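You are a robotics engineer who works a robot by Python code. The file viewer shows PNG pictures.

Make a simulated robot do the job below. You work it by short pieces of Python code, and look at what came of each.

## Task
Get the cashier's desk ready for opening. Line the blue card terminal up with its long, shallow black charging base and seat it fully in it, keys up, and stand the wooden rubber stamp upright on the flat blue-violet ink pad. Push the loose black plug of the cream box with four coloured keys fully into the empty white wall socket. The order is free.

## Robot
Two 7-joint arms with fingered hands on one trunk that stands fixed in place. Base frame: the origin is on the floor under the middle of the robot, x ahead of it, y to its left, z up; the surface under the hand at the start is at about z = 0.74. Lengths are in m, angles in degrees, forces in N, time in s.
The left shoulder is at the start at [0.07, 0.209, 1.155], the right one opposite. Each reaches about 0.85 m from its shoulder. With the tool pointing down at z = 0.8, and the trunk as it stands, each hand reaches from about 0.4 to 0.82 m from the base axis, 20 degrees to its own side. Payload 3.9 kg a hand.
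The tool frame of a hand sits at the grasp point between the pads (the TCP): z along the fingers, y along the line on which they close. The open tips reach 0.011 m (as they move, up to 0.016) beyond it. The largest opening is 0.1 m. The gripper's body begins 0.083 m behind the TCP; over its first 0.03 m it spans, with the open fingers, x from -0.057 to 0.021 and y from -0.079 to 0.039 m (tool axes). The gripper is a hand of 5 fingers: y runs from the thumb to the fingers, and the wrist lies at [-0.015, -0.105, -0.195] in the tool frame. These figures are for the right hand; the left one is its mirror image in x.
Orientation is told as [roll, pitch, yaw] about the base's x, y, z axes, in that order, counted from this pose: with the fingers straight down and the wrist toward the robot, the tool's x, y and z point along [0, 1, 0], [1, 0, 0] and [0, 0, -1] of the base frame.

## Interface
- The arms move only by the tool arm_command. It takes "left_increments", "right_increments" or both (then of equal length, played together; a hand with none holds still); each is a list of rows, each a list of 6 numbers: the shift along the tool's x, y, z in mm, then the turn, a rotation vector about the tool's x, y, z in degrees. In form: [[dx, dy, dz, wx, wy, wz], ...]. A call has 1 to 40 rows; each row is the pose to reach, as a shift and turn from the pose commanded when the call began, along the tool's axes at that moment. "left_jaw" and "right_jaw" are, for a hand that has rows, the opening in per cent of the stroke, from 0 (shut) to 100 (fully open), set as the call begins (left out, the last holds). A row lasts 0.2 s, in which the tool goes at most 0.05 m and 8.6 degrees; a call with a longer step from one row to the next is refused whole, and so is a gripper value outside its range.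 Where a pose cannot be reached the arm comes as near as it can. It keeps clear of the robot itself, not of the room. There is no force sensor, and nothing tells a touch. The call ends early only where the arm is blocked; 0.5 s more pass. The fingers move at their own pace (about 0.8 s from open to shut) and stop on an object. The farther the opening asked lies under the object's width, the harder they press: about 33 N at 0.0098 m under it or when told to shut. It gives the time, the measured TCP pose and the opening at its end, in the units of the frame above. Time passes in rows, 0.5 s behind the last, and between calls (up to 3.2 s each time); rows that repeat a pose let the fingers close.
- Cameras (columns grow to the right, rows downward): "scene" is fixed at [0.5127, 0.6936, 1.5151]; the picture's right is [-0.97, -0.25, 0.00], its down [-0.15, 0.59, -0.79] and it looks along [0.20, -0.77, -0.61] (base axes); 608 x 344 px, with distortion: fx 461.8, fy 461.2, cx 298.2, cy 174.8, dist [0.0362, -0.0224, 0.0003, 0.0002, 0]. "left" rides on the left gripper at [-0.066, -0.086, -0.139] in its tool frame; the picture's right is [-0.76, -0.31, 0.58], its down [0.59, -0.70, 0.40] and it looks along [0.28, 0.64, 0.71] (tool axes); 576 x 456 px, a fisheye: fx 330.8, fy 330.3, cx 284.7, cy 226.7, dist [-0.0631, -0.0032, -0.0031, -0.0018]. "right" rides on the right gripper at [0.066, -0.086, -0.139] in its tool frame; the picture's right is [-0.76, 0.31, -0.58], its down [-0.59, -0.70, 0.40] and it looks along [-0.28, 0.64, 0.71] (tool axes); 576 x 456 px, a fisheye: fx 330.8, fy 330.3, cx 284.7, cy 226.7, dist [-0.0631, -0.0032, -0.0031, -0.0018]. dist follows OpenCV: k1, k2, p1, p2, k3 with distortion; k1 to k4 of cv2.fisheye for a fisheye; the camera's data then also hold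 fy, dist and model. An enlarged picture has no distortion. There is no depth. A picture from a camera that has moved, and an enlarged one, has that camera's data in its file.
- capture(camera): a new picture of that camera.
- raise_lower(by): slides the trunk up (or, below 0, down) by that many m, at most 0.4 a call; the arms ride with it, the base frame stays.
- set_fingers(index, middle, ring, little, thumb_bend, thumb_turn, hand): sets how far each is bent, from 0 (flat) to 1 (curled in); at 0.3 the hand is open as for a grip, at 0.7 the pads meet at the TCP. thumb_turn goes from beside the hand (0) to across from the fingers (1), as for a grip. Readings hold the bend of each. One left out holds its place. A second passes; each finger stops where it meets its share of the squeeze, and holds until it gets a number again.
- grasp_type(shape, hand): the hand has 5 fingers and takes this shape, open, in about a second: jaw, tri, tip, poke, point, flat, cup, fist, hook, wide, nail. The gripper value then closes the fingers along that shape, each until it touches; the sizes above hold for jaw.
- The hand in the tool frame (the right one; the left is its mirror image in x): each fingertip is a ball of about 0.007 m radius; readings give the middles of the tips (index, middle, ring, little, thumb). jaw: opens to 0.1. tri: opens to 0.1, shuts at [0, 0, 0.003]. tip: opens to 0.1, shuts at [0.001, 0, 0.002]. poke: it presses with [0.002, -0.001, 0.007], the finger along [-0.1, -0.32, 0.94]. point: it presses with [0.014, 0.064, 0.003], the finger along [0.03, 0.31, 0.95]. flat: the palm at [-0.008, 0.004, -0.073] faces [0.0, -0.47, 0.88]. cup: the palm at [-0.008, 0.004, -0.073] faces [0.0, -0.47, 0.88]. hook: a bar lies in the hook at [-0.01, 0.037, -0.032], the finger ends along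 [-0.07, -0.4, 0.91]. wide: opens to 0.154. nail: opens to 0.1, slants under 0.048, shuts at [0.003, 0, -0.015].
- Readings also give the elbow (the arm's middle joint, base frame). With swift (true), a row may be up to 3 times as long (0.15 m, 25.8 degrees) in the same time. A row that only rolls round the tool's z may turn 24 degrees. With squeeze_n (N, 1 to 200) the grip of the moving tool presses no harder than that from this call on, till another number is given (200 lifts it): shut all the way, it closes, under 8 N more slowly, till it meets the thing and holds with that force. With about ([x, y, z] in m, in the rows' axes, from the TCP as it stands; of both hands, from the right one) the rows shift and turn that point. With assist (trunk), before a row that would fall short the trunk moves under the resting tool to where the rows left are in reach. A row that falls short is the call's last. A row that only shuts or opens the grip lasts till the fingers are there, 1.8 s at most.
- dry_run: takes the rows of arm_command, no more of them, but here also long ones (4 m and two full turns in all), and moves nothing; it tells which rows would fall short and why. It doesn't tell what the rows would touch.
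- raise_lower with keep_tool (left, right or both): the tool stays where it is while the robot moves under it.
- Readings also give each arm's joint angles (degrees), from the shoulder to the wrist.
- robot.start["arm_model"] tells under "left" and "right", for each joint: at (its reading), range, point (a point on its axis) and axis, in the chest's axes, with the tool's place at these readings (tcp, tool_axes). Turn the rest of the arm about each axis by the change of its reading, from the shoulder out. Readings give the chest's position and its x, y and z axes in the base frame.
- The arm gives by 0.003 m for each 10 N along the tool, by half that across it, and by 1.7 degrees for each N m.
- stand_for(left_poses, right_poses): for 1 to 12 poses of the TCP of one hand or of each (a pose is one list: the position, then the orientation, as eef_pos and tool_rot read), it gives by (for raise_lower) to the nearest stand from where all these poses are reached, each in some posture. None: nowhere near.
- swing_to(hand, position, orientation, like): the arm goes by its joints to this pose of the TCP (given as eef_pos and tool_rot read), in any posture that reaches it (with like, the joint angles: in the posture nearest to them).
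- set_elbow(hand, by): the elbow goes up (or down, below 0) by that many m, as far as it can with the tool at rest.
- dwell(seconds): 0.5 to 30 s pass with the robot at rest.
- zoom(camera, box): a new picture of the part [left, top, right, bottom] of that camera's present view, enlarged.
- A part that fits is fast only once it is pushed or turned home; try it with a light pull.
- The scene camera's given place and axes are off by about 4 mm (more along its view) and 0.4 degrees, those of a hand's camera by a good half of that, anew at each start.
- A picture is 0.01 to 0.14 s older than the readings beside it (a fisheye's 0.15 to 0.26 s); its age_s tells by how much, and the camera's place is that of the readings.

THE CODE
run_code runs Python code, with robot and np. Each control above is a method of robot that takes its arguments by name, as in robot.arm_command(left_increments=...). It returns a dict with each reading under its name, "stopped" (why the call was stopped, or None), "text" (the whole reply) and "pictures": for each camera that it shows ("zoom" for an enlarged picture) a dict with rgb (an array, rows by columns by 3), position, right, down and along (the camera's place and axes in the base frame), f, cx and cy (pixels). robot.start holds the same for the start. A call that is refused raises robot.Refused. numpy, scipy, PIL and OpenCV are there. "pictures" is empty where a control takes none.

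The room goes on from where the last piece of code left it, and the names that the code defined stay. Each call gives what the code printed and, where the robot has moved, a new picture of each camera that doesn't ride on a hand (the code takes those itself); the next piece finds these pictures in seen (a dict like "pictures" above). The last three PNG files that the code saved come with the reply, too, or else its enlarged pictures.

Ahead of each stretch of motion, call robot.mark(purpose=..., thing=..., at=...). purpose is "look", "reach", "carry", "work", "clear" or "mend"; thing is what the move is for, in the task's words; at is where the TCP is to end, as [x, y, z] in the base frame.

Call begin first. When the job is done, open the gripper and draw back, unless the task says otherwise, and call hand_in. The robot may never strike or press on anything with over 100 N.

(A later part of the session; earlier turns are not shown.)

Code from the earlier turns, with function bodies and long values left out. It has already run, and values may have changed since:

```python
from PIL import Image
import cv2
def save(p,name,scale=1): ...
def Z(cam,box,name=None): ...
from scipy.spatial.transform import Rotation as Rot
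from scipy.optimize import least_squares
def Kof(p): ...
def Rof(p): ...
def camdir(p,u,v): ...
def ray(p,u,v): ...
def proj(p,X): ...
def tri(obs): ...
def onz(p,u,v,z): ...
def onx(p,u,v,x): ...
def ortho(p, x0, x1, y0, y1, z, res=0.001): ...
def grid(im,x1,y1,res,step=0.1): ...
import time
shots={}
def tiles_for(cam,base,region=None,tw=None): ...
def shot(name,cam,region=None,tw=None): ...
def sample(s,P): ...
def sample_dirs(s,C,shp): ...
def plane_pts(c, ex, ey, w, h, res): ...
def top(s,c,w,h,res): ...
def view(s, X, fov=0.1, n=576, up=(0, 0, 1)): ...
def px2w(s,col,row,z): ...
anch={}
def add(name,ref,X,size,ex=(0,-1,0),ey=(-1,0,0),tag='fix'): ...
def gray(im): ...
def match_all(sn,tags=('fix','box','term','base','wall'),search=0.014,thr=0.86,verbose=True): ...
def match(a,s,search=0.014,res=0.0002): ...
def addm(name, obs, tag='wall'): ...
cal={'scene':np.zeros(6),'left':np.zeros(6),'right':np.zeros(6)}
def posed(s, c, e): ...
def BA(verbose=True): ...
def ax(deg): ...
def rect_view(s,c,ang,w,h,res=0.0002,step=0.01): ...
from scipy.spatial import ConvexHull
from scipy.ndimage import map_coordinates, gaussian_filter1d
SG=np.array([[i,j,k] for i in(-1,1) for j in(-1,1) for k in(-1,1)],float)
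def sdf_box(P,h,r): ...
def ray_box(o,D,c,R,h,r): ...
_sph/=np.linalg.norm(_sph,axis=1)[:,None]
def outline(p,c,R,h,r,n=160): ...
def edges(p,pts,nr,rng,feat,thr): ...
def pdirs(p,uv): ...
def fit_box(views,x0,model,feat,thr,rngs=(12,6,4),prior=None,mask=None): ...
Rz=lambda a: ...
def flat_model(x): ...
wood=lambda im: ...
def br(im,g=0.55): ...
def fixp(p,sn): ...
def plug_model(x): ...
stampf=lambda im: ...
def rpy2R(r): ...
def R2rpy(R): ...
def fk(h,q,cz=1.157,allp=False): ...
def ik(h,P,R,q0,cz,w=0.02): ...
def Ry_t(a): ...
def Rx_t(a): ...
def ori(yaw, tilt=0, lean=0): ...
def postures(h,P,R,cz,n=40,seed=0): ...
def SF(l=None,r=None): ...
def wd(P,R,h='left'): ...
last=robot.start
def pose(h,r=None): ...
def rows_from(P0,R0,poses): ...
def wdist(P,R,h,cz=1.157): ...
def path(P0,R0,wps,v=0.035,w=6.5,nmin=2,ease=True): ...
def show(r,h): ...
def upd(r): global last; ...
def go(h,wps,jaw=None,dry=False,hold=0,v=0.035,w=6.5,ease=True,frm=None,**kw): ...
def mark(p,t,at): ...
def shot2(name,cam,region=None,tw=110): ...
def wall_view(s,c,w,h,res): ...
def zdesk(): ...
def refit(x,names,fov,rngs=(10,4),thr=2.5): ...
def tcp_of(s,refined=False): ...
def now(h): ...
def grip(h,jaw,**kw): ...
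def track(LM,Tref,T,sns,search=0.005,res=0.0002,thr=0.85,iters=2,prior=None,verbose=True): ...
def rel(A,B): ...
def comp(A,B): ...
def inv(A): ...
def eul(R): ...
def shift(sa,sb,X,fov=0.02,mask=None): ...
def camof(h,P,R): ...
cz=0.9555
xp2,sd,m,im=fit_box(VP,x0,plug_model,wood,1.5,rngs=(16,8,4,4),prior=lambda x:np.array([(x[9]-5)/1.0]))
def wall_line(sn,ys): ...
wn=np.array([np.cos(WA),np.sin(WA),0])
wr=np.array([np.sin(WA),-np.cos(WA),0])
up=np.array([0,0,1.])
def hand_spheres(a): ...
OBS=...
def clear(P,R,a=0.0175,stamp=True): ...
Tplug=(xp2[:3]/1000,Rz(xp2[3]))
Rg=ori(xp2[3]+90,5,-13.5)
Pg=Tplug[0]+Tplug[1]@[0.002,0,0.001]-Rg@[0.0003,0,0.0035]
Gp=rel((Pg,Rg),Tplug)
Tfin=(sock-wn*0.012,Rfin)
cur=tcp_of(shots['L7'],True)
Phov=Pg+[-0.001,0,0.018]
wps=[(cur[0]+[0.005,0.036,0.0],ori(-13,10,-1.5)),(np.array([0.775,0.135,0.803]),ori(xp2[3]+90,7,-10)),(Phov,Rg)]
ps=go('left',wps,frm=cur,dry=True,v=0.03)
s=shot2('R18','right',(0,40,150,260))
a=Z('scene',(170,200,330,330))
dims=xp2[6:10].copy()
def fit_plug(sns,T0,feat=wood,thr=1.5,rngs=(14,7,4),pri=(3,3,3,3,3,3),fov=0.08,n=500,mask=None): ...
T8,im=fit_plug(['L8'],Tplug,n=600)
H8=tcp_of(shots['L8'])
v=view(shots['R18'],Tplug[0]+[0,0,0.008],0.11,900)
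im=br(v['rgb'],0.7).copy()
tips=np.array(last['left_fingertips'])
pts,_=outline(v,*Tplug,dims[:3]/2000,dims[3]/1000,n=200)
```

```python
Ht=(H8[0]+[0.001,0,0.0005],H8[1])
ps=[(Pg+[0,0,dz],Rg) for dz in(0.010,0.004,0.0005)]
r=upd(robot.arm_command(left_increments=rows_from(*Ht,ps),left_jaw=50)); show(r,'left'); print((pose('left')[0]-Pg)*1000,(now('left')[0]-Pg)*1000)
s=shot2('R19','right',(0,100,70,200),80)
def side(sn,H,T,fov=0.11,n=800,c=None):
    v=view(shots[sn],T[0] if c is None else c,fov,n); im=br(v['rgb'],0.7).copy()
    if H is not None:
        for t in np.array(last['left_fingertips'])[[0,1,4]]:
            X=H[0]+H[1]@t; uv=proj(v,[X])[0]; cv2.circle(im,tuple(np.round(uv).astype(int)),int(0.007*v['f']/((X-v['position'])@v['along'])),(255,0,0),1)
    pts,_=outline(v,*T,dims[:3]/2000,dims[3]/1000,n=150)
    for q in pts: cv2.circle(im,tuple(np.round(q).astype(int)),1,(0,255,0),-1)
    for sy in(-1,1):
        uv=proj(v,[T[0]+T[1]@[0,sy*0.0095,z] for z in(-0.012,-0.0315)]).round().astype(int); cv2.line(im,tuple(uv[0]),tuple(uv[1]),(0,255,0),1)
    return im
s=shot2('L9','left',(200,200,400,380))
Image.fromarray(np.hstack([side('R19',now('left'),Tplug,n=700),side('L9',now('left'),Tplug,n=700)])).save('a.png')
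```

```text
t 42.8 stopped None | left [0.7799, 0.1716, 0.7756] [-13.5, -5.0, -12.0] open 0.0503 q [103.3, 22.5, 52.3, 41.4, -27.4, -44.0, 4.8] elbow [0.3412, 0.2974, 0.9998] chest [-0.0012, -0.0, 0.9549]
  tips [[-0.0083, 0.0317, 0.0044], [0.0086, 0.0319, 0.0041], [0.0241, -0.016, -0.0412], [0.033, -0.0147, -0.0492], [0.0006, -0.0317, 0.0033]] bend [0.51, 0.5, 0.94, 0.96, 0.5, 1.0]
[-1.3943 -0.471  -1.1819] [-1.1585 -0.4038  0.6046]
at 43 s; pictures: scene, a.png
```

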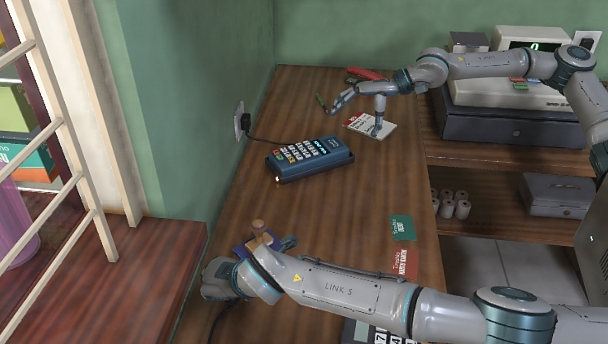

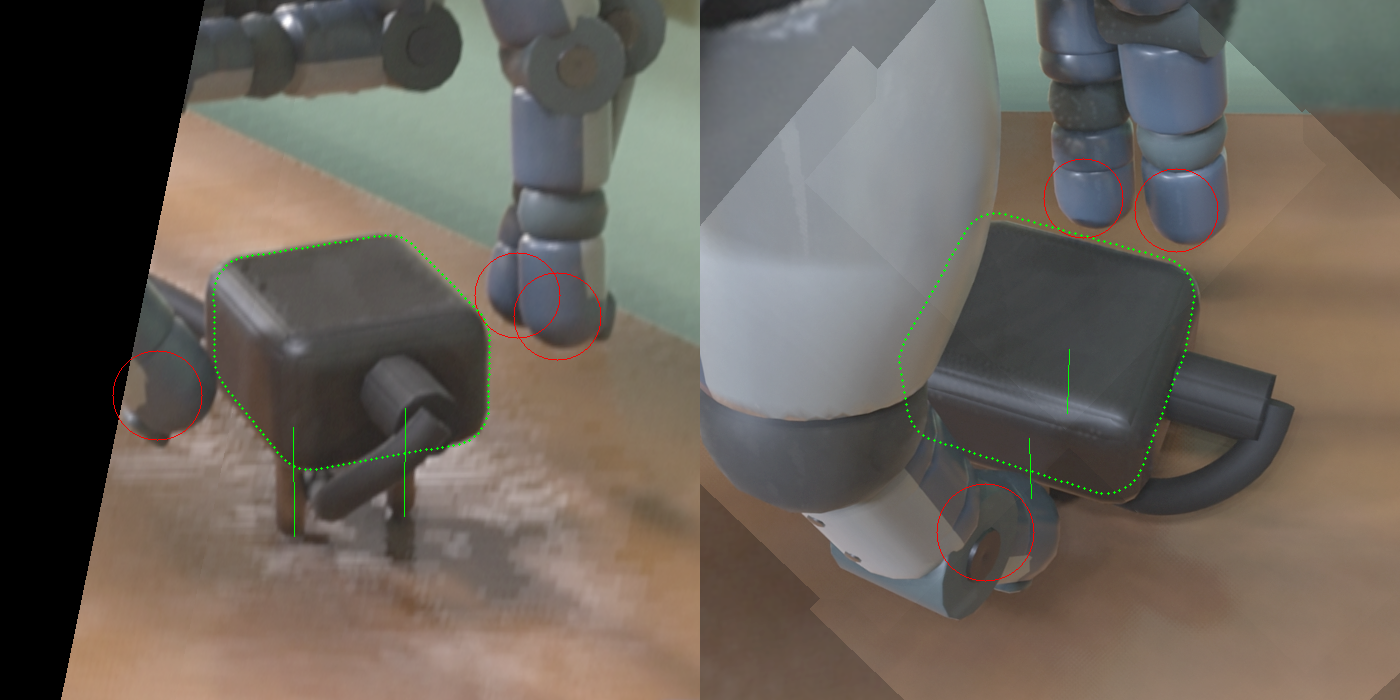

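```python
d=Rg.T@np.array([0,0,-1.5]); row=[float(d[0]),float(d[1]),float(d[2]),0,0,0]
r=upd(robot.arm_command(left_increments=[row]*5,left_jaw=0,squeeze_n=33)); show(r,'left')
s=shot2('R20','right',(0,100,70,200),80); s=shot2('L10','left',(200,200,400,380))
Image.fromarray(np.hstack([side('R20',now('left'),Tplug,n=700),side('L10',now('left'),Tplug,n=700)])).save('a.png')
```

```text
t 44.3 stopped None | left [0.7812, 0.1709, 0.7752] [-13.4, -5.0, -12.0] open 0.0298 q [103.2, 22.5, 52.3, 41.3, -27.4, -44.0, 4.7] elbow [0.3412, 0.2974, 0.9998] chest [-0.0012, -0.0, 0.9548]
  tips [[-0.0087, 0.02, 0.004], [0.0098, 0.0205, 0.0031], [0.0231, -0.0174, -0.0437], [0.033, -0.0159, -0.0517], [0.0006, -0.0247, 0.0013]] bend [0.6, 0.6, 0.95, 0.98, 0.56, 1.0]
at 44 s; pictures: scene, a.png
```

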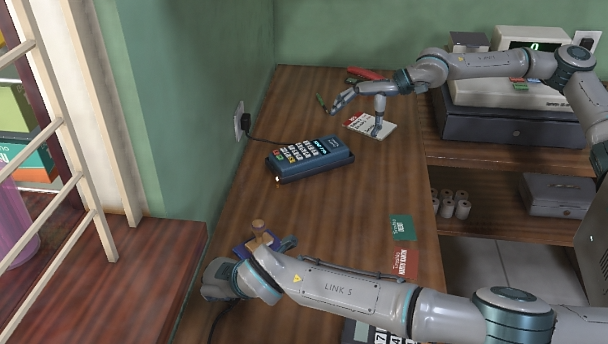

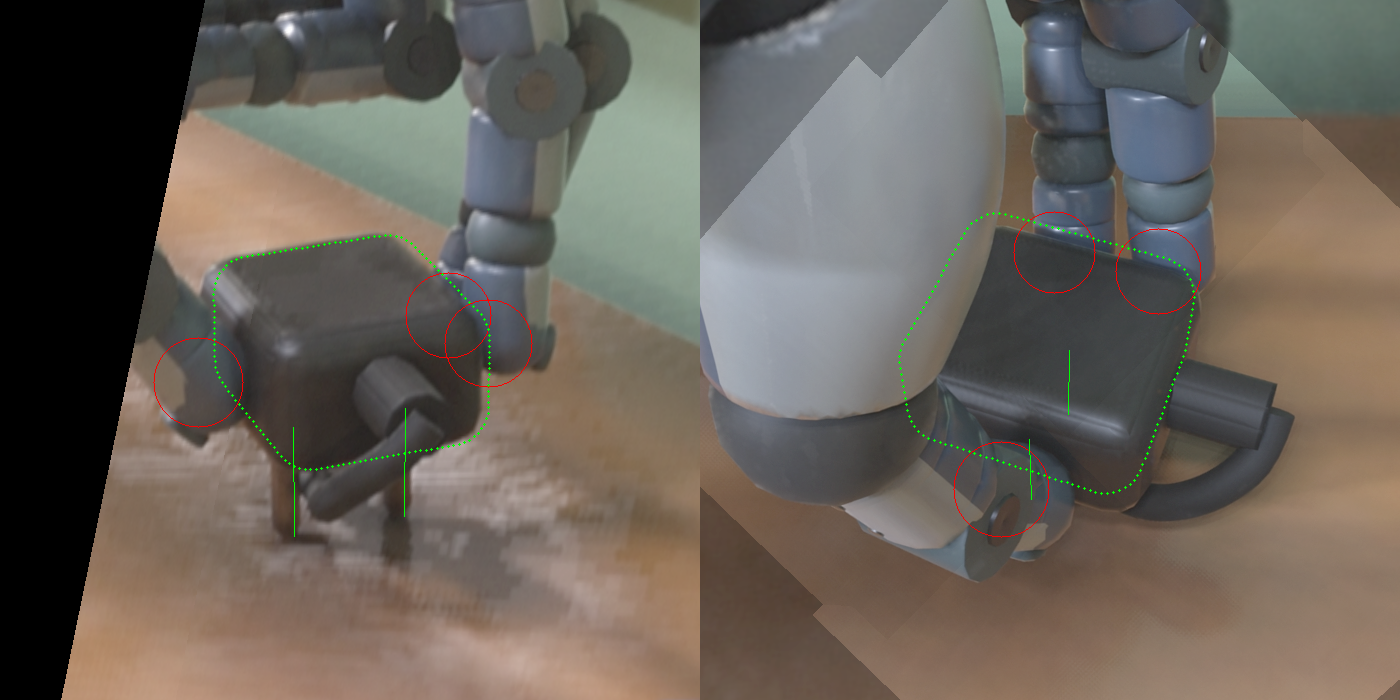

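```python
H10=now('left'); Hr=pose('left'); H10=((H10[0]+Hr[0])/2,H10[1])
Gp=rel(H10,(Tplug[0]+[-0.001,0,0],Tplug[1])); print(Gp[0],eul(Gp[1]))
Hf=comp(Tfin,inv(Gp)); Hpre=(Hf[0]-wn*0.045,Hf[1])
rv=Rot.from_matrix(H10[1].T@Hf[1]).as_rotvec(); Rm=lambda u:H10[1]@Rot.from_rotvec(u*rv).as_matrix()
wps=[(H10[0]+[-0.006,0,0.022],Rm(0.02)),(np.array([0.757,0.19,0.822]),Rm(0.25)),(np.array([0.765,0.232,0.843]),Rm(0.68)),(Hpre[0]+[-0.012,-0.003,0.003],Rm(0.95)),Hpre]
ps=go('left',wps,frm=H10,dry=True,v=0.018,w=7)
q=np.array(last['left_joint angles'])
for P,R in ps+[Hf]:
    q,e=ik('left',P,R,q,cz); c=clear(P,R); print(P,wdist(P,R,'left',cz).round(3),q.round(0),round(e,1),{k:c[k] for k in('sill','box','keys','stamp')})
```

```text
[ 0.003  -0.0004  0.0025] [-179.9   -13.42  174.97]
18 rows: every row is in reach
left fingertips at the last pose, as now bent (base frame): [[0.807, 0.237, 0.83], [0.811, 0.238, 0.848], [0.767, 0.273, 0.872], [0.761, 0.272, 0.883], [0.806, 0.282, 0.839]]
[0.7778 0.1711 0.787 ] 0.603 [105.  23.  52.  43. -28. -44.   5.] 0.0 {'sill': (23, 20), 'box': (109, 9), 'keys': (131, 22), 'stamp': (111, 0)}
[0.7731 0.1714 0.8004] 0.595 [108.  25.  50.  48. -30. -42.   6.] 0.0 {'sill': (17, 20), 'box': (113, 5), 'keys': (140, 22), 'stamp': (108, 0)}
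[0.7671 0.1749 0.8087] 0.583 [112.  27.  48.  55. -35. -37.   4.] 0.0 {'sill': (15, 19), 'box': (109, 5), 'keys': (139, 5), 'stamp': (109, 0)}
[0.7611 0.181  0.8151] 0.567 [115.  30.  46.  62. -40. -31.  -0.] 0.0 {'sill': (14, 19), 'box': (103, 5), 'keys': (131, 5), 'stamp': (113, 0)}
[0.7574 0.1876 0.8202] 0.554 [118.  33.  44.  67. -46. -26.  -4.] 0.0 {'sill': (21, 19), 'box': (97, 5), 'keys': (124, 5), 'stamp': (118, 0)}
[0.7571 0.1934 0.8246] 0.545 [119.  34.  44.  71. -51. -22.  -8.] 0.0 {'sill': (27, 19), 'box': (92, 5), 'keys': (120, 5), 'stamp': (123, 3)}
[0.7575 0.1994 0.829 ] 0.538 [120.  36.  43.  73. -55. -18. -13.] 0.0 {'sill': (32, 8), 'box': (88, 5), 'keys': (117, 5), 'stamp': (127, 3)}
[0.7583 0.2056 0.8331] 0.532 [121.  38.  43.  75. -60. -15. -17.] 0.0 {'sill': (31, 7), 'box': (84, 5), 'keys': (116, 5), 'stamp': (131, 3)}
[0.7594 0.212  0.8367] 0.527 [121.  40.  44.  77. -64. -12. -23.] 0.0 {'sill': (32, 7), 'box': (81, 5), 'keys': (115, 5), 'stamp': (136, 3)}
[0.7608 0.2183 0.8398] 0.523 [119.  42.  46.  78. -67. -10. -30.] 0.0 {'sill': (33, 7), 'box': (79, 5), 'keys': (108, 24), 'stamp': (140, 3)}
[0.7625 0.2245 0.8419] 0.521 [116.  46.  51.  79. -69.  -9. -38.] 0.0 {'sill': (35, 7), 'box': (77, 5), 'keys': (92, 24), 'stamp': (144, 3)}
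[0.7644 0.2303 0.8429] 0.52 [111.  49.  58.  79. -70.  -9. -49.] 0.0 {'sill': (38, 7), 'box': (76, 5), 'keys': (75, 24), 'stamp': (148, 3)}
[0.767  0.2358 0.843 ] 0.52 [103.  52.  69.  79. -67. -11. -64.] 0.0 {'sill': (40, 7), 'box': (62, 24), 'keys': (59, 24), 'stamp': (152, 3)}
[0.7719 0.2412 0.8428] 0.525 [ 93.  54.  82.  78. -61. -13. -81.] 0.0 {'sill': (41, 7), 'box': (50, 24), 'keys': (44, 24), 'stamp': (156, 3)}
[0.7787 0.2463 0.8426] 0.532 [ 84.  54.  94.  75. -55. -17. -98.] 0.0 {'sill': (40, 7), 'box': (40, 24), 'keys': (32, 24), 'stamp': (160, 3)}
[0.7871 0.2511 0.8421] 0.543 [  76.   52.  105.   71.  -49.  -22. -114.] 0.0 {'sill': (38, 7), 'box': (30, 24), 'keys': (22, 24), 'stamp': (164, 3)}
[0.7979 0.2553 0.8408] 0.557 [  71.   48.  114.   66.  -44.  -28. -128.] 0.0 {'sill': (34, 7), 'box': (21, 24), 'keys': (14, 24), 'stamp': (168, 3)}
[0.8053 0.2569 0.8387] 0.567 [  69.   46.  117.   62.  -42.  -31. -134.] 0.0 {'sill': (32, 7), 'box': (16, 24), 'keys': (14, 24), 'stamp': (169, 4)}
[0.8499 0.2627 0.8387] 0.611 [  74.   32.  122.   38.  -37.  -42. -142.] 0.0 {'sill': (9, 8), 'box': (16, 24), 'keys': (52, 24), 'stamp': (178, 4)}
at 44 s; pictures: scene
```

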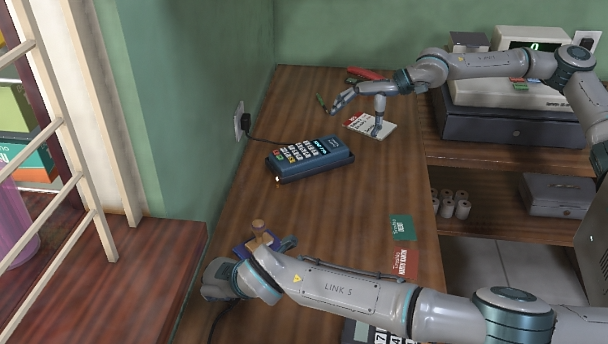

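```python
mark('carry','loose black plug',Hf[0])
wps1=[(H10[0]+[-0.006,0,0.022],Rm(0.02)),(np.array([0.759,0.19,0.822]),Rm(0.25)),(np.array([0.772,0.238,0.846]),Rm(0.75))]
ps=go('left',wps1,frm=H10,dry=True,v=0.018,w=7.5)
r=go('left',wps1,frm=H10,v=0.018,w=7.5)
s=shot2('L11','left'); save(s['base'],'a.png',1.5)
s=shot2('R21','right',(0,40,110,200),80)
H11=tcp_of(shots['L11']); Tq=comp(H11,Gp)
Image.fromarray(np.hstack([side('R21',None,Tq,fov=0.26,n=700),side('L11',None,Tq,fov=0.16,n=700)])).save('b.png')
```

```text
14 rows: every row is in reach
left fingertips at the last pose, as now bent (base frame): [[0.777, 0.218, 0.842], [0.784, 0.224, 0.857], [0.74, 0.256, 0.885], [0.739, 0.257, 0.898], [0.765, 0.262, 0.84]]
t 47.6 stopped None | left [0.7723, 0.2391, 0.8462] [56.4, -13.0, -71.5] open 0.0231 q [96.8, 52.9, 77.4, 77.5, -63.3, -13.5, -73.3] elbow [0.2689, 0.4212, 0.9746] chest [0.0002, -0.0002, 0.9551]
  tips [[-0.0097, 0.0188, 0.0043], [0.0049, 0.0184, 0.0032], [0.0236, -0.0198, -0.0553], [0.0322, -0.0161, -0.0632], [-0.0018, -0.0254, 0.0037]] bend [0.6, 0.6, 1.0, 1.0, 0.55, 1.0]
  rows 14 err mm [0.3 1.1 0.2] deg [-0.21 -0.   -0.16]
   ["left joints allow a turn about the tool's z of: [300.0, -360.0]"]
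at 48 s; pictures: scene, a.png, b.png
```

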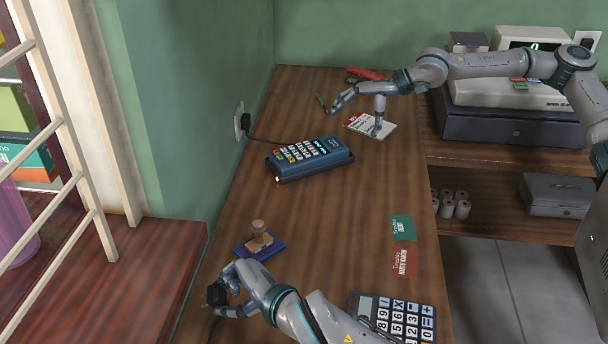

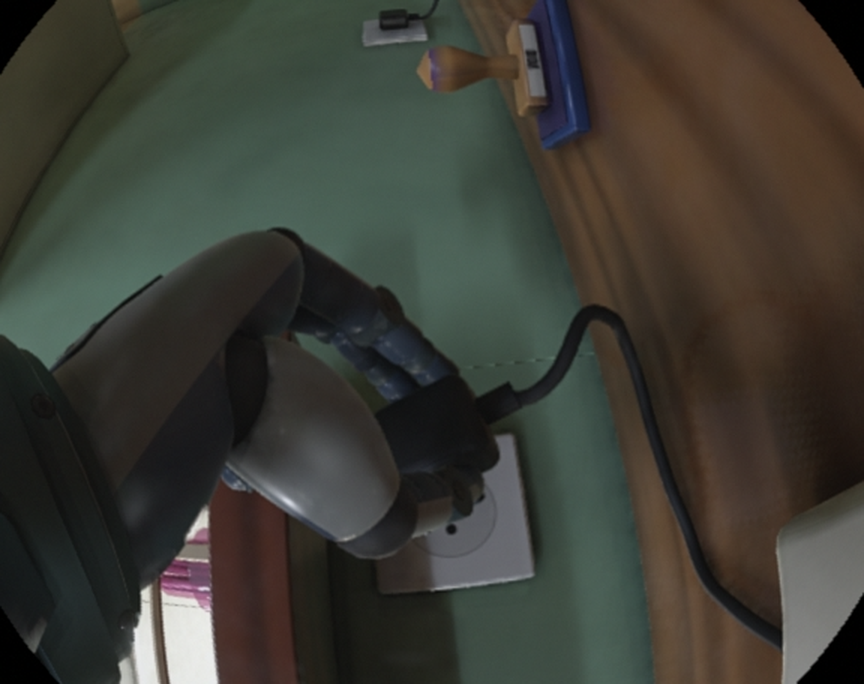

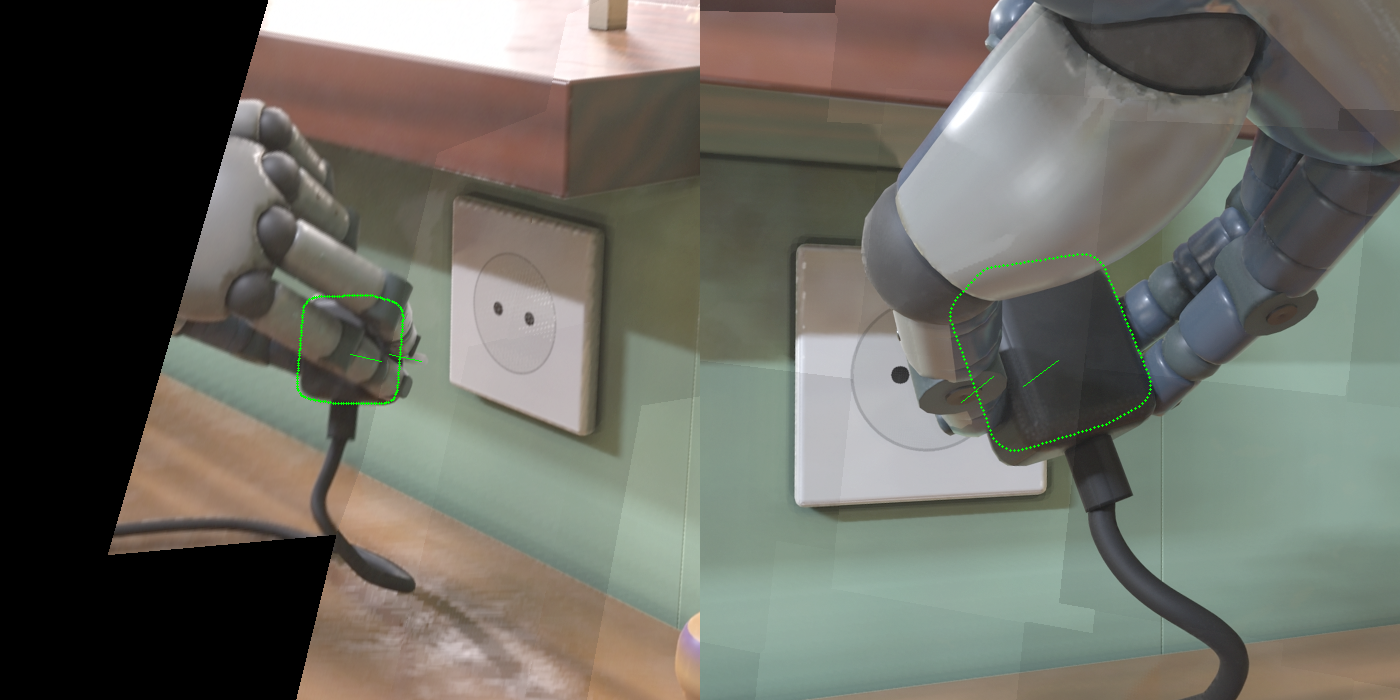

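```python
s=shot2('S15','scene',(185,265,265,335),70)
Image.fromarray(np.hstack([side('S15',None,Tq,fov=0.09,n=750),side('R21',None,Tq,fov=0.09,n=750)])).save('a.png')
Image.fromarray(side('L11',None,Tq,fov=0.09,n=900)).save('b.png')
```

```text
at 48 s; pictures: a.png, b.png
```

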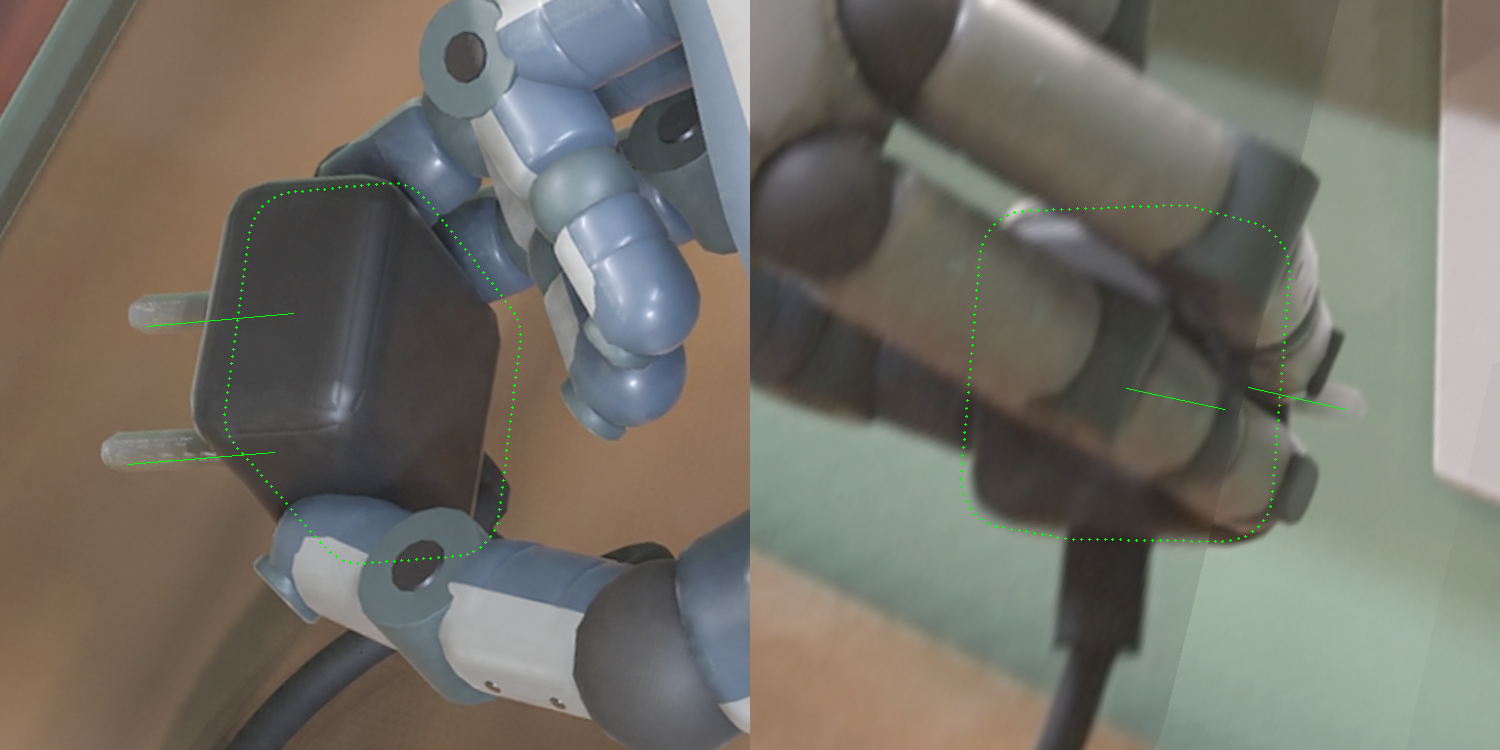

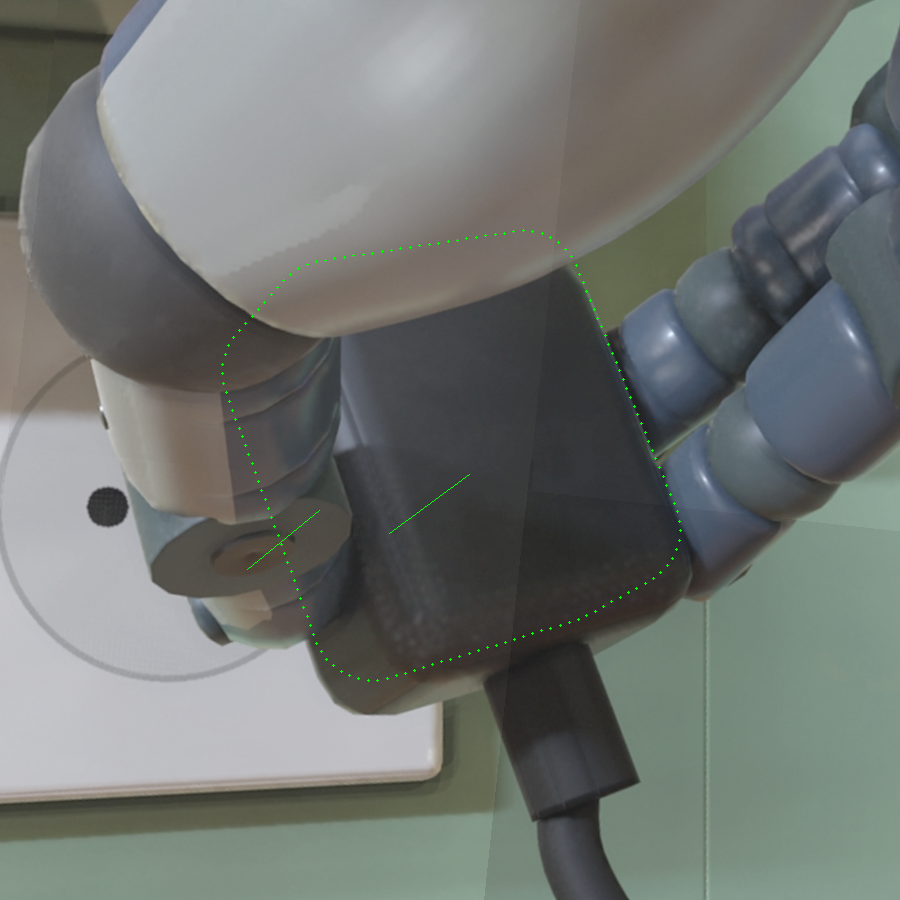

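```python
_c=np.linspace(0,2*np.pi,48,endpoint=False)
def prims(g):
    # g: L,W,H,r, pin length, pin radius, pin x, sleeve length, sleeve radius, sleeve z (mm)
    g=np.array(g)/1000; h=g[:3]/2; r=g[3]; out=[]
    out.append(('body',lambda P:sdf_box(P,h,r),lambda:((SG*(h-r))[:,None,:]+r*_sph[None,:500]).reshape(-1,3)))
    for sy in(-1,1):
        z0,z1=-h[2]+0.002,-h[2]-g[4]+g[5]; c=np.array([g[6],sy*0.0095])
        out.append(('pin%d'%sy,lambda P,c=c,z0=z0,z1=z1:np.sqrt(((P[...,:2]-c)**2).sum(-1)+(P[...,2]-np.clip(P[...,2],z1,z0))**2)-g[5],
                    lambda c=c,z0=z0,z1=z1:np.concatenate([np.r_[c,z]+g[5]*_sph[:400] for z in(z0,z1)])))
    x0,x1=h[0]-0.002,h[0]+g[7]
    def sc(P):
        a=np.hypot(P[...,1],P[...,2]-g[9])-g[8]; b=np.abs(P[...,0]-(x0+x1)/2)-(x1-x0)/2
        return np.minimum(np.maximum(a,b),0)+np.hypot(np.maximum(a,0),np.maximum(b,0))
    out.append(('sleeve',sc,lambda:np.concatenate([np.c_[np.full(48,x),g[8]*np.cos(_c),g[9]+g[8]*np.sin(_c)] for x in(x0,x1)])))
    return out
def ray_sdf(o,D,T,sdf):
    ol=(o-T[0])@T[1]; Dl=D@T[1]; t0=-(ol*Dl).sum(-1); a=t0-0.045; b=t0+0.045
    for _ in range(36):
        m1=a+0.381966*(b-a); m2=b-0.381966*(b-a); k=sdf(ol+m1[:,None]*Dl)<sdf(ol+m2[:,None]*Dl)
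        b=np.where(k,m2,b); a=np.where(k,a,m1)
    return sdf(ol+((a+b)/2)[:,None]*Dl)
def sil(p,T,g,step=7):
    pr=prims(g); out=[]
    for i,(n,f,pts) in enumerate(pr):
        uv=proj(p,pts()@T[1].T+T[0]); q=uv[ConvexHull(uv).vertices]; q=np.r_[q,q[:1]]
        L=np.r_[0,np.cumsum(np.linalg.norm(np.diff(q,axis=0),axis=1))]; t=np.arange(0,L[-1],step)
        F=lambda t:np.c_[np.interp(t%L[-1],L,q[:,0]),np.interp(t%L[-1],L,q[:,1])]
        P=F(t); tg=F(t+2)-F(t-2); tg/=np.linalg.norm(tg,axis=1)[:,None]; D=pdirs(p,P); keep=np.ones(len(P),bool)
        for j,(n2,f2,_) in enumerate(pr):
            if j!=i: keep&=ray_sdf(p['position'],D,T,f2)>0.0006
        out.append((P[keep],np.c_[tg[:,1],-tg[:,0]][keep]))
    return out
def cedges(p,pts,nr,rng,thr):
    if 'lab' not in p: p['lab']=cv2.GaussianBlur(cv2.cvtColor(br(p['rgb'],0.7),cv2.COLOR_RGB2LAB).astype(np.float32)*[1,2,2],(0,0),1.0)
    ts=np.arange(-rng-3,rng+3.01,0.25); out=[]
    for q,n in zip(pts,nr):
        tg=np.array([-n[1],n[0]]); xy=q+np.array([-2,0,2])[:,None,None]*tg+ts[None,:,None]*n
        prof=np.stack([map_coordinates(p['lab'][...,c],[xy[...,1],xy[...,0]],order=1,mode='nearest').mean(0) for c in range(3)],1)
        g=np.linalg.norm(gaussian_filter1d(prof,5,order=1,axis=0),axis=1)*4; g[:12]=0; g[-12:]=0; i=np.argmax(g)
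        if 13<i<len(ts)-14 and g[i]>thr: out.append(q+ts[i]*n)
    return np.array(out).reshape(-1,2)
def inpoly(e,polys):
    return np.array([any(cv2.pointPolygonTest(np.array(P,np.float32),(float(q[0]),float(q[1])),False)>=0 for P in polys) for q in e],bool)
def fit_full(V,T0,g0,fitg=False,shift=1.0,rngs=(10,6,4),thr=1.5,excl=None,pri=(4,4,4,4,4,4),sig=0.2,only=None):
    nv=len(V); shift=np.broadcast_to(shift,(nv,)); x=np.zeros(6+2*nv+(10 if fitg else 0))
    def un(x):
        T=(T0[0]+x[:3]/1000,Rot.from_rotvec(np.radians(x[3:6])).as_matrix()@T0[1]); g=np.array(g0,float)+(x[6+2*nv:] if fitg else 0)
        return T,g,[(T[0]+(x[6+2*i]*V[i]['right']+x[7+2*i]*V[i]['down'])/1000,T[1]) for i in range(nv)]
    for rng in rngs:
        T,g,Tv=un(x); E=[]
        for i,p in enumerate(V):
            es=[]
            for P,N in sil(p,Tv[i],g):
                e=cedges(p,P,N,rng,thr)
                if len(e) and excl and excl[i]: e=e[~inpoly(e,excl[i])]
                if len(e) and only and only[i]: e=e[inpoly(e,only[i])]
                es.append(e)
            E.append(es)
        Ds=[[pdirs(p,e) for e in es] for p,es in zip(V,E)]
        def f(x):
            T,g,Tv=un(x); pr=prims(g); o=[]
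            for i,p in enumerate(V):
                for (n,sd,_),D in zip(pr,Ds[i]):
                    if len(D): o.append(ray_sdf(p['position'],D,Tv[i],sd)*1000/sig)
            r=np.concatenate(o); r=np.sign(r)*np.sqrt(np.log1p(r*r))*0.6
            return np.r_[r,x[:6]/np.array(pri),x[6:6+2*nv]/np.repeat(shift,2),x[6+2*nv:]/1.5]
        sol=least_squares(f,x,diff_step=None,x_scale=1.0,max_nfev=25); x=sol.x
    T,g,Tv=un(x); sd=np.sqrt(np.diag(np.linalg.pinv(sol.jac.T@sol.jac))); ims=[]
    for i,p in enumerate(V):
        im=br(p['rgb'],0.7).copy()
        for P,N in sil(p,Tv[i],g,3):
            for q in P: cv2.circle(im,tuple(np.round(q).astype(int)),0,(0,255,0),-1)
        for e in E[i]:
            for q in e: cv2.circle(im,tuple(np.round(q).astype(int)),1,(255,0,0),-1)
        ims.append(im)
    print('dx',x[:6].round(2),'sd',sd[:6].round(2)); print('shifts',x[6:6+2*nv].reshape(-1,2).round(2).tolist())
    if fitg: print('g',g.round(2),sd[6+2*nv:].round(2))
    return T,g,Tv,ims
g0=[38,34.5,23.8,4.5,19.3,2.0,0,13.5,5,0]
names=('L8','L6','L7','R2','R18','S0','L1','R1')
V=[view(shots[k],Tplug[0]+Tplug[1]@[0.005,0,-0.006],0.075,500) for k in names]
t=time.time(); Tr,gP,Tv,ims=fit_full(V,Tplug,g0,fitg=True,shift=1.5,rngs=(12,6,4)); print(time.time()-t,Tr[0],eul(Tr[1]))
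Image.fromarray(np.vstack([np.hstack(ims[:3]),np.hstack(ims[3:6])])).save('a.png'); Image.fromarray(np.hstack(ims[6:])).save('b.png')
```

```text
dx [-1.29 -0.87  0.81 -0.75 -0.03  0.64] sd [0.51 0.47 0.44 0.18 0.14 0.1 ]
shifts [[1.03, -0.5], [1.17, 1.14], [0.26, -0.25], [-0.3, 0.34], [-0.15, 0.09], [-1.56, 0.87], [-0.68, 0.22], [-0.01, 0.85]]
g [39.47 35.47 23.47  6.1  19.    2.26 -0.21 14.04  5.34  1.87] [0.12 0.12 0.14 0.17 0.16 0.05 0.11 0.09 0.04 0.11]
76.94926905632019 [0.7806 0.1726 0.7731] [-101.49   -0.72    0.19]
at 48 s; pictures: a.png, b.png
```

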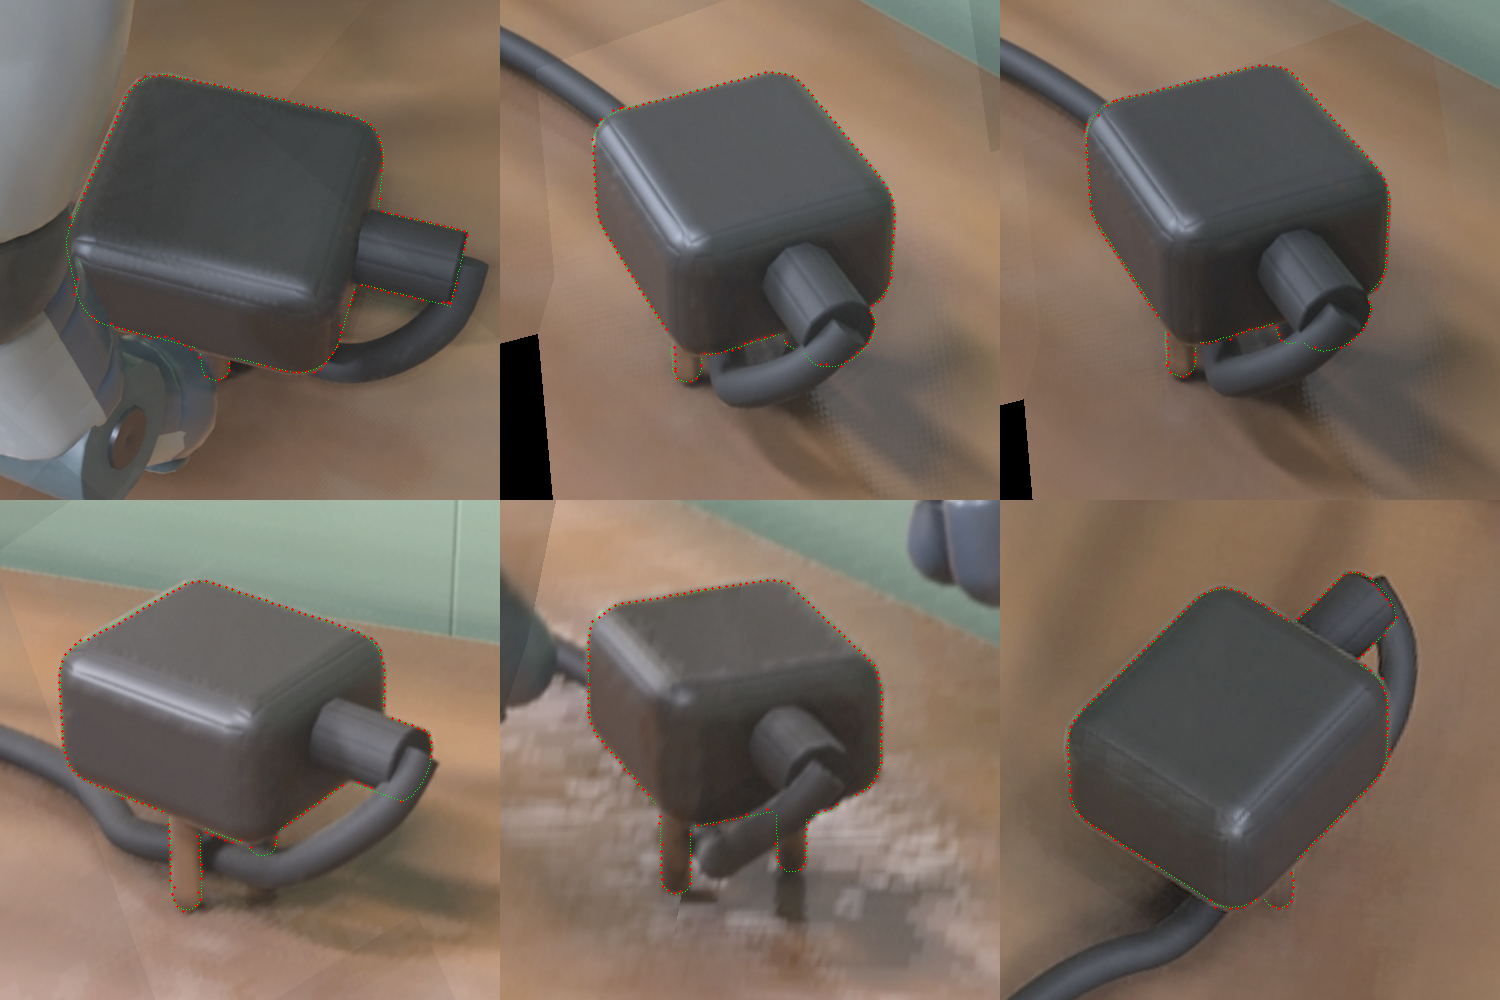

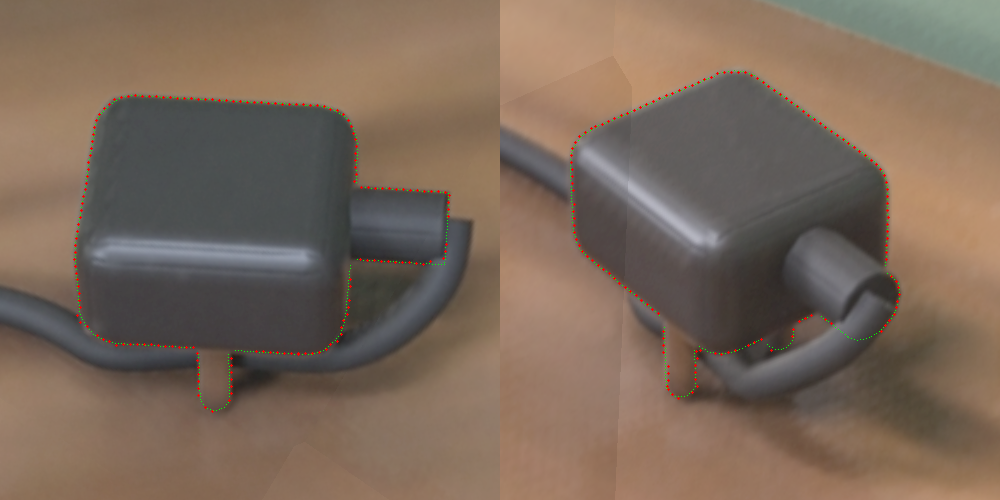

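```python
def ring_fit(sn,c,rng=0.003,show=False,rad=None):
    s=shots[sn]; res=0.0001; n=900
    im=sample(s,plane_pts(c,wr,-up,n,n,res)); g=cv2.GaussianBlur(np.log(im.astype(np.float32).mean(2)+5),(0,0),1.5)
    ctr=np.array([(n-1)/2,(n-1)/2]); R_=250 if rad is None else rad*10
    for rg in(rng/res,10,6):
        pts=[]
        for a in np.linspace(0,2*np.pi,180,endpoint=False):
            u=np.array([np.cos(a),np.sin(a)]); ts=np.arange(R_-rg-14,R_+rg+14.1,0.5); xy=ctr+ts[:,None]*u
            p=map_coordinates(g,[xy[:,1],xy[:,0]],order=1); k=24
            d=np.minimum(p[:-2*k],p[2*k:])-p[k:-k]; i=np.argmax(d)
            if d[i]>0.025 and abs(p[i]-p[i+2*k])<0.07 and 0<i<len(d)-1:
                w=np.clip(d[max(0,i-10):i+11]-d[i]*0.5,0,None); t=(ts[k:-k][max(0,i-10):i+11]*w).sum()/w.sum(); pts.append(ctr+t*u)
        pts=np.array(pts)
        if len(pts)<12: return None
        sol=least_squares(lambda x:np.r_[np.linalg.norm(pts-x[:2],axis=1)-x[2],(x[2]-R_)*(0.01 if rad is None else 20)],np.r_[ctr,R_],loss='cauchy',f_scale=1.0); ctr=sol.x[:2]; R_=sol.x[2] if rad is None else R_
    inl=(np.abs(sol.fun[:-1])<2).sum(); off=(ctr-(n-1)/2)*res
    X=c+off[0]*wr-off[1]*up
    if show:
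        im=br(im,0.8).copy()
        for q in pts: cv2.circle(im,tuple(np.round(q).astype(int)),2,(255,0,0),-1)
        for sx in(-95,95): cv2.circle(im,tuple(np.round(ctr+[sx,0]).astype(int)),30,(0,255,0),1)
        return X,R_/10,inl,off*1000,im
    return X,R_/10,inl,off*1000
sock=(anch['h1']['X']+anch['h2']['X'])/2; ims=[]
anch['sock']={'X':sock.copy(),'ref':'L1','obs':{},'tag':'ring'}
for k in('L1','L0','R0','R14','R21','L11','L6'):
    o=ring_fit(k,sock,show=True)
    if o is None: print(k,None); continue
    print(k,o[1:4]); ims.append(cv2.resize(o[4],(450,450),interpolation=cv2.INTER_AREA))
Image.fromarray(np.vstack([np.hstack(ims[:3]),np.hstack(ims[3:6])])).save('a.png')
```

```text
L1 (np.float64(24.663056386757084), np.int64(67), array([-0.0587, -0.1069]))
L0 (np.float64(24.76789157972342), np.int64(62), array([-0.0821, -0.0025]))
R0 (np.float64(24.58946621019954), np.int64(87), array([-0.0228, -0.0943]))
R14 (np.float64(24.684860807636575), np.int64(155), array([-0.0999, -0.2414]))
R21 (np.float64(24.779733712703077), np.int64(138), array([-0.3482, -1.0111]))
L11 (np.float64(25.057715733982143), np.int64(52), array([1.1463, 1.6589]))
L6 (np.float64(26.138279487235973), np.int64(9), array([ 2.0011, -0.5319]))
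at 48 s; pictures: a.png
```

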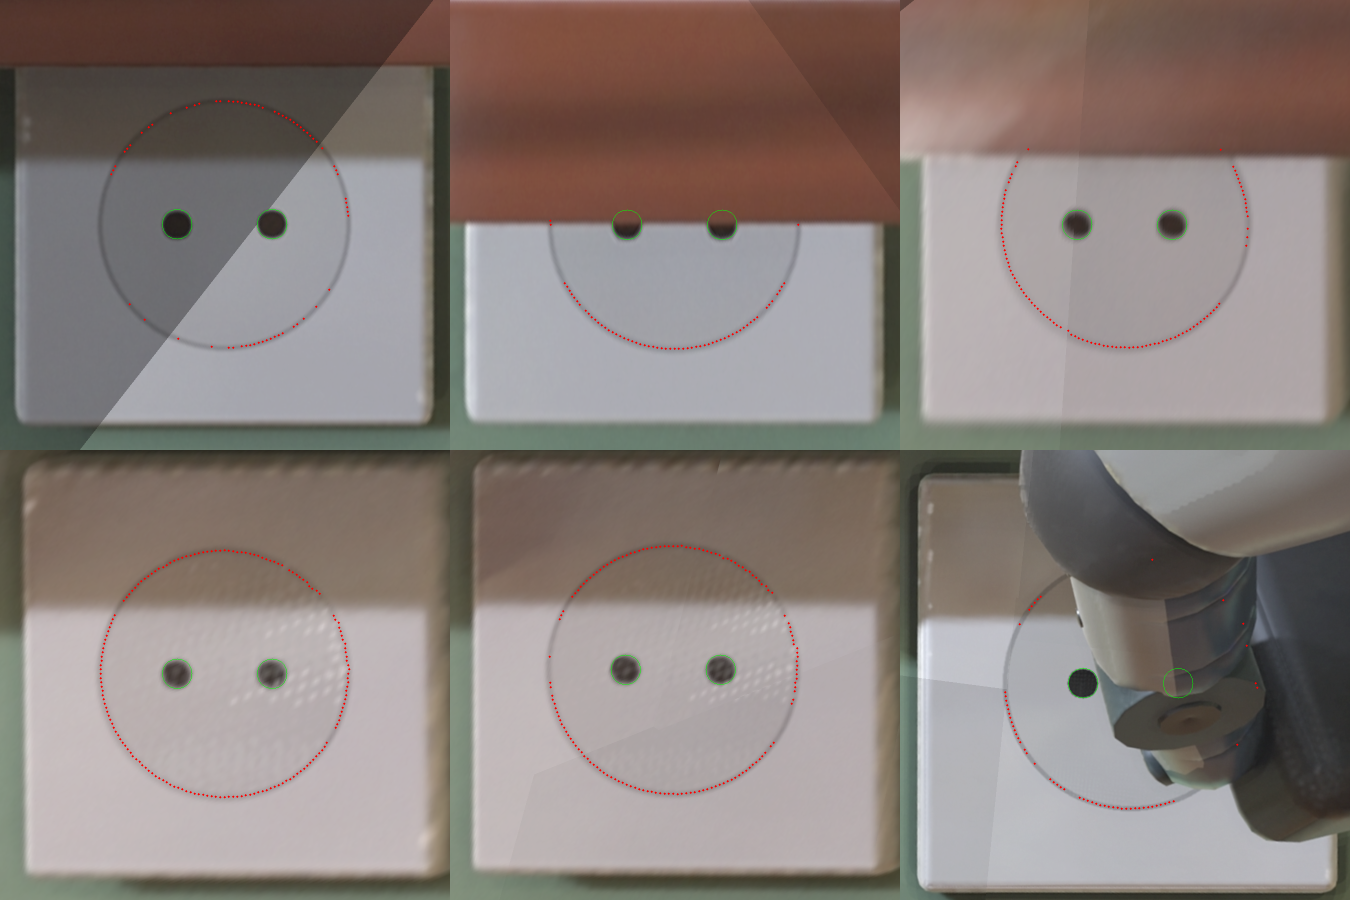

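```python
def add_ring(k,rad=24.7):
    o=ring_fit(k,anch['sock']['X'],rad=rad); s=shots[k]; d=(o[0]-s['o'])@s['R']; anch['sock']['obs'][k]=d/np.linalg.norm(d); print(k,'ring',o[2],o[3].round(2))
for k in('L1','L0','R0','R14','R21','L11'): add_ring(k)
match_all('L11',tags=('wall','pad'),search=0.004,thr=0.9); match_all('R21',tags=('wall','pad'),search=0.004,thr=0.88); match_all('L8',tags=('pad',),search=0.004,thr=0.9)
BA(False); sock=anch['sock']['X'].copy(); print(sock,anch['sock']['sd'],anch['h1']['X'],cal['left'].round(2),shots['L11']['e'].round(2),shots['R21']['e'].round(2))
H11=tcp_of(shots['L11'],True); Tq=comp(H11,Gp)
V=[view(shots[k],Tq[0],0.09,750) for k in('S15','L11','R21')]
only=[[[(90,270),(215,270),(200,170),(250,160),(312,165),(312,190),(260,200),(240,330),(290,500),(268,510),(215,480),(90,485)],[(488,300),(515,300),(500,445),(465,445)],[(320,165),(395,165),(395,190),(320,190)],[(400,180),(505,290),(490,305),(390,195)]],
      [[(245,535),(275,535),(330,575),(385,555),(560,470),(600,490),(545,660),(440,700),(390,590),(260,610)],[(460,225),(485,215),(515,270),(490,280)],[(485,270),(515,270),(590,470),(555,470)]],
      [[(205,430),(240,430),(240,500),(500,520),(500,560),(410,560),(400,670),(290,670),(290,545),(205,520)],[(585,375),(630,375),(630,430),(560,430),(560,405)]]]
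Tq0=(Tq[0]+[0.002,0,-0.001],Tq[1])
T11,_,Tv,ims=fit_full(V,Tq0,gP,shift=[0.6,0.3,0.5],rngs=(25,14,7,5),only=only)
G11=rel(H11,T11); print(G11[0],eul(G11[1]))
Image.fromarray(np.hstack(ims[:2])).save('a.png'); Image.fromarray(ims[2]).save('b.png')
```

```text
L1 ring 67 [-0.1 -0.1]
L0 ring 61 [-0.09  0.07]
R0 ring 72 [ 0.03 -0.23]
R14 ring 155 [-0.1  -0.25]
R21 ring 137 [-0.35 -1.01]
L11 ring 46 [0.88 1.99]
L11 h1 0.92 (1.1,1.6)
R21 h1 0.99 (-0.4,-1.0)
L8 
[0.8644 0.2657 0.8391] [0.7512 0.6994 0.7791] [0.8629 0.2749 0.8393] [ 4.25 -0.14 -3.64 -0.14 -0.06  0.02] [-0.32  0.25 -0.08 -0.03 -0.03  0.01] [-0.01  0.18  0.1  -0.04  0.02 -0.04]
dx [-0.46  0.22 -2.57  0.8   0.64 -2.49] sd [0.38 0.29 0.23 0.21 0.21 0.24]
shifts [[-1.08, -0.74], [0.16, 0.32], [-0.02, -0.42]]
[ 0.0009 -0.001   0.0057] [-178.13  -12.54  176.44]
at 48 s; pictures: a.png, b.png
```

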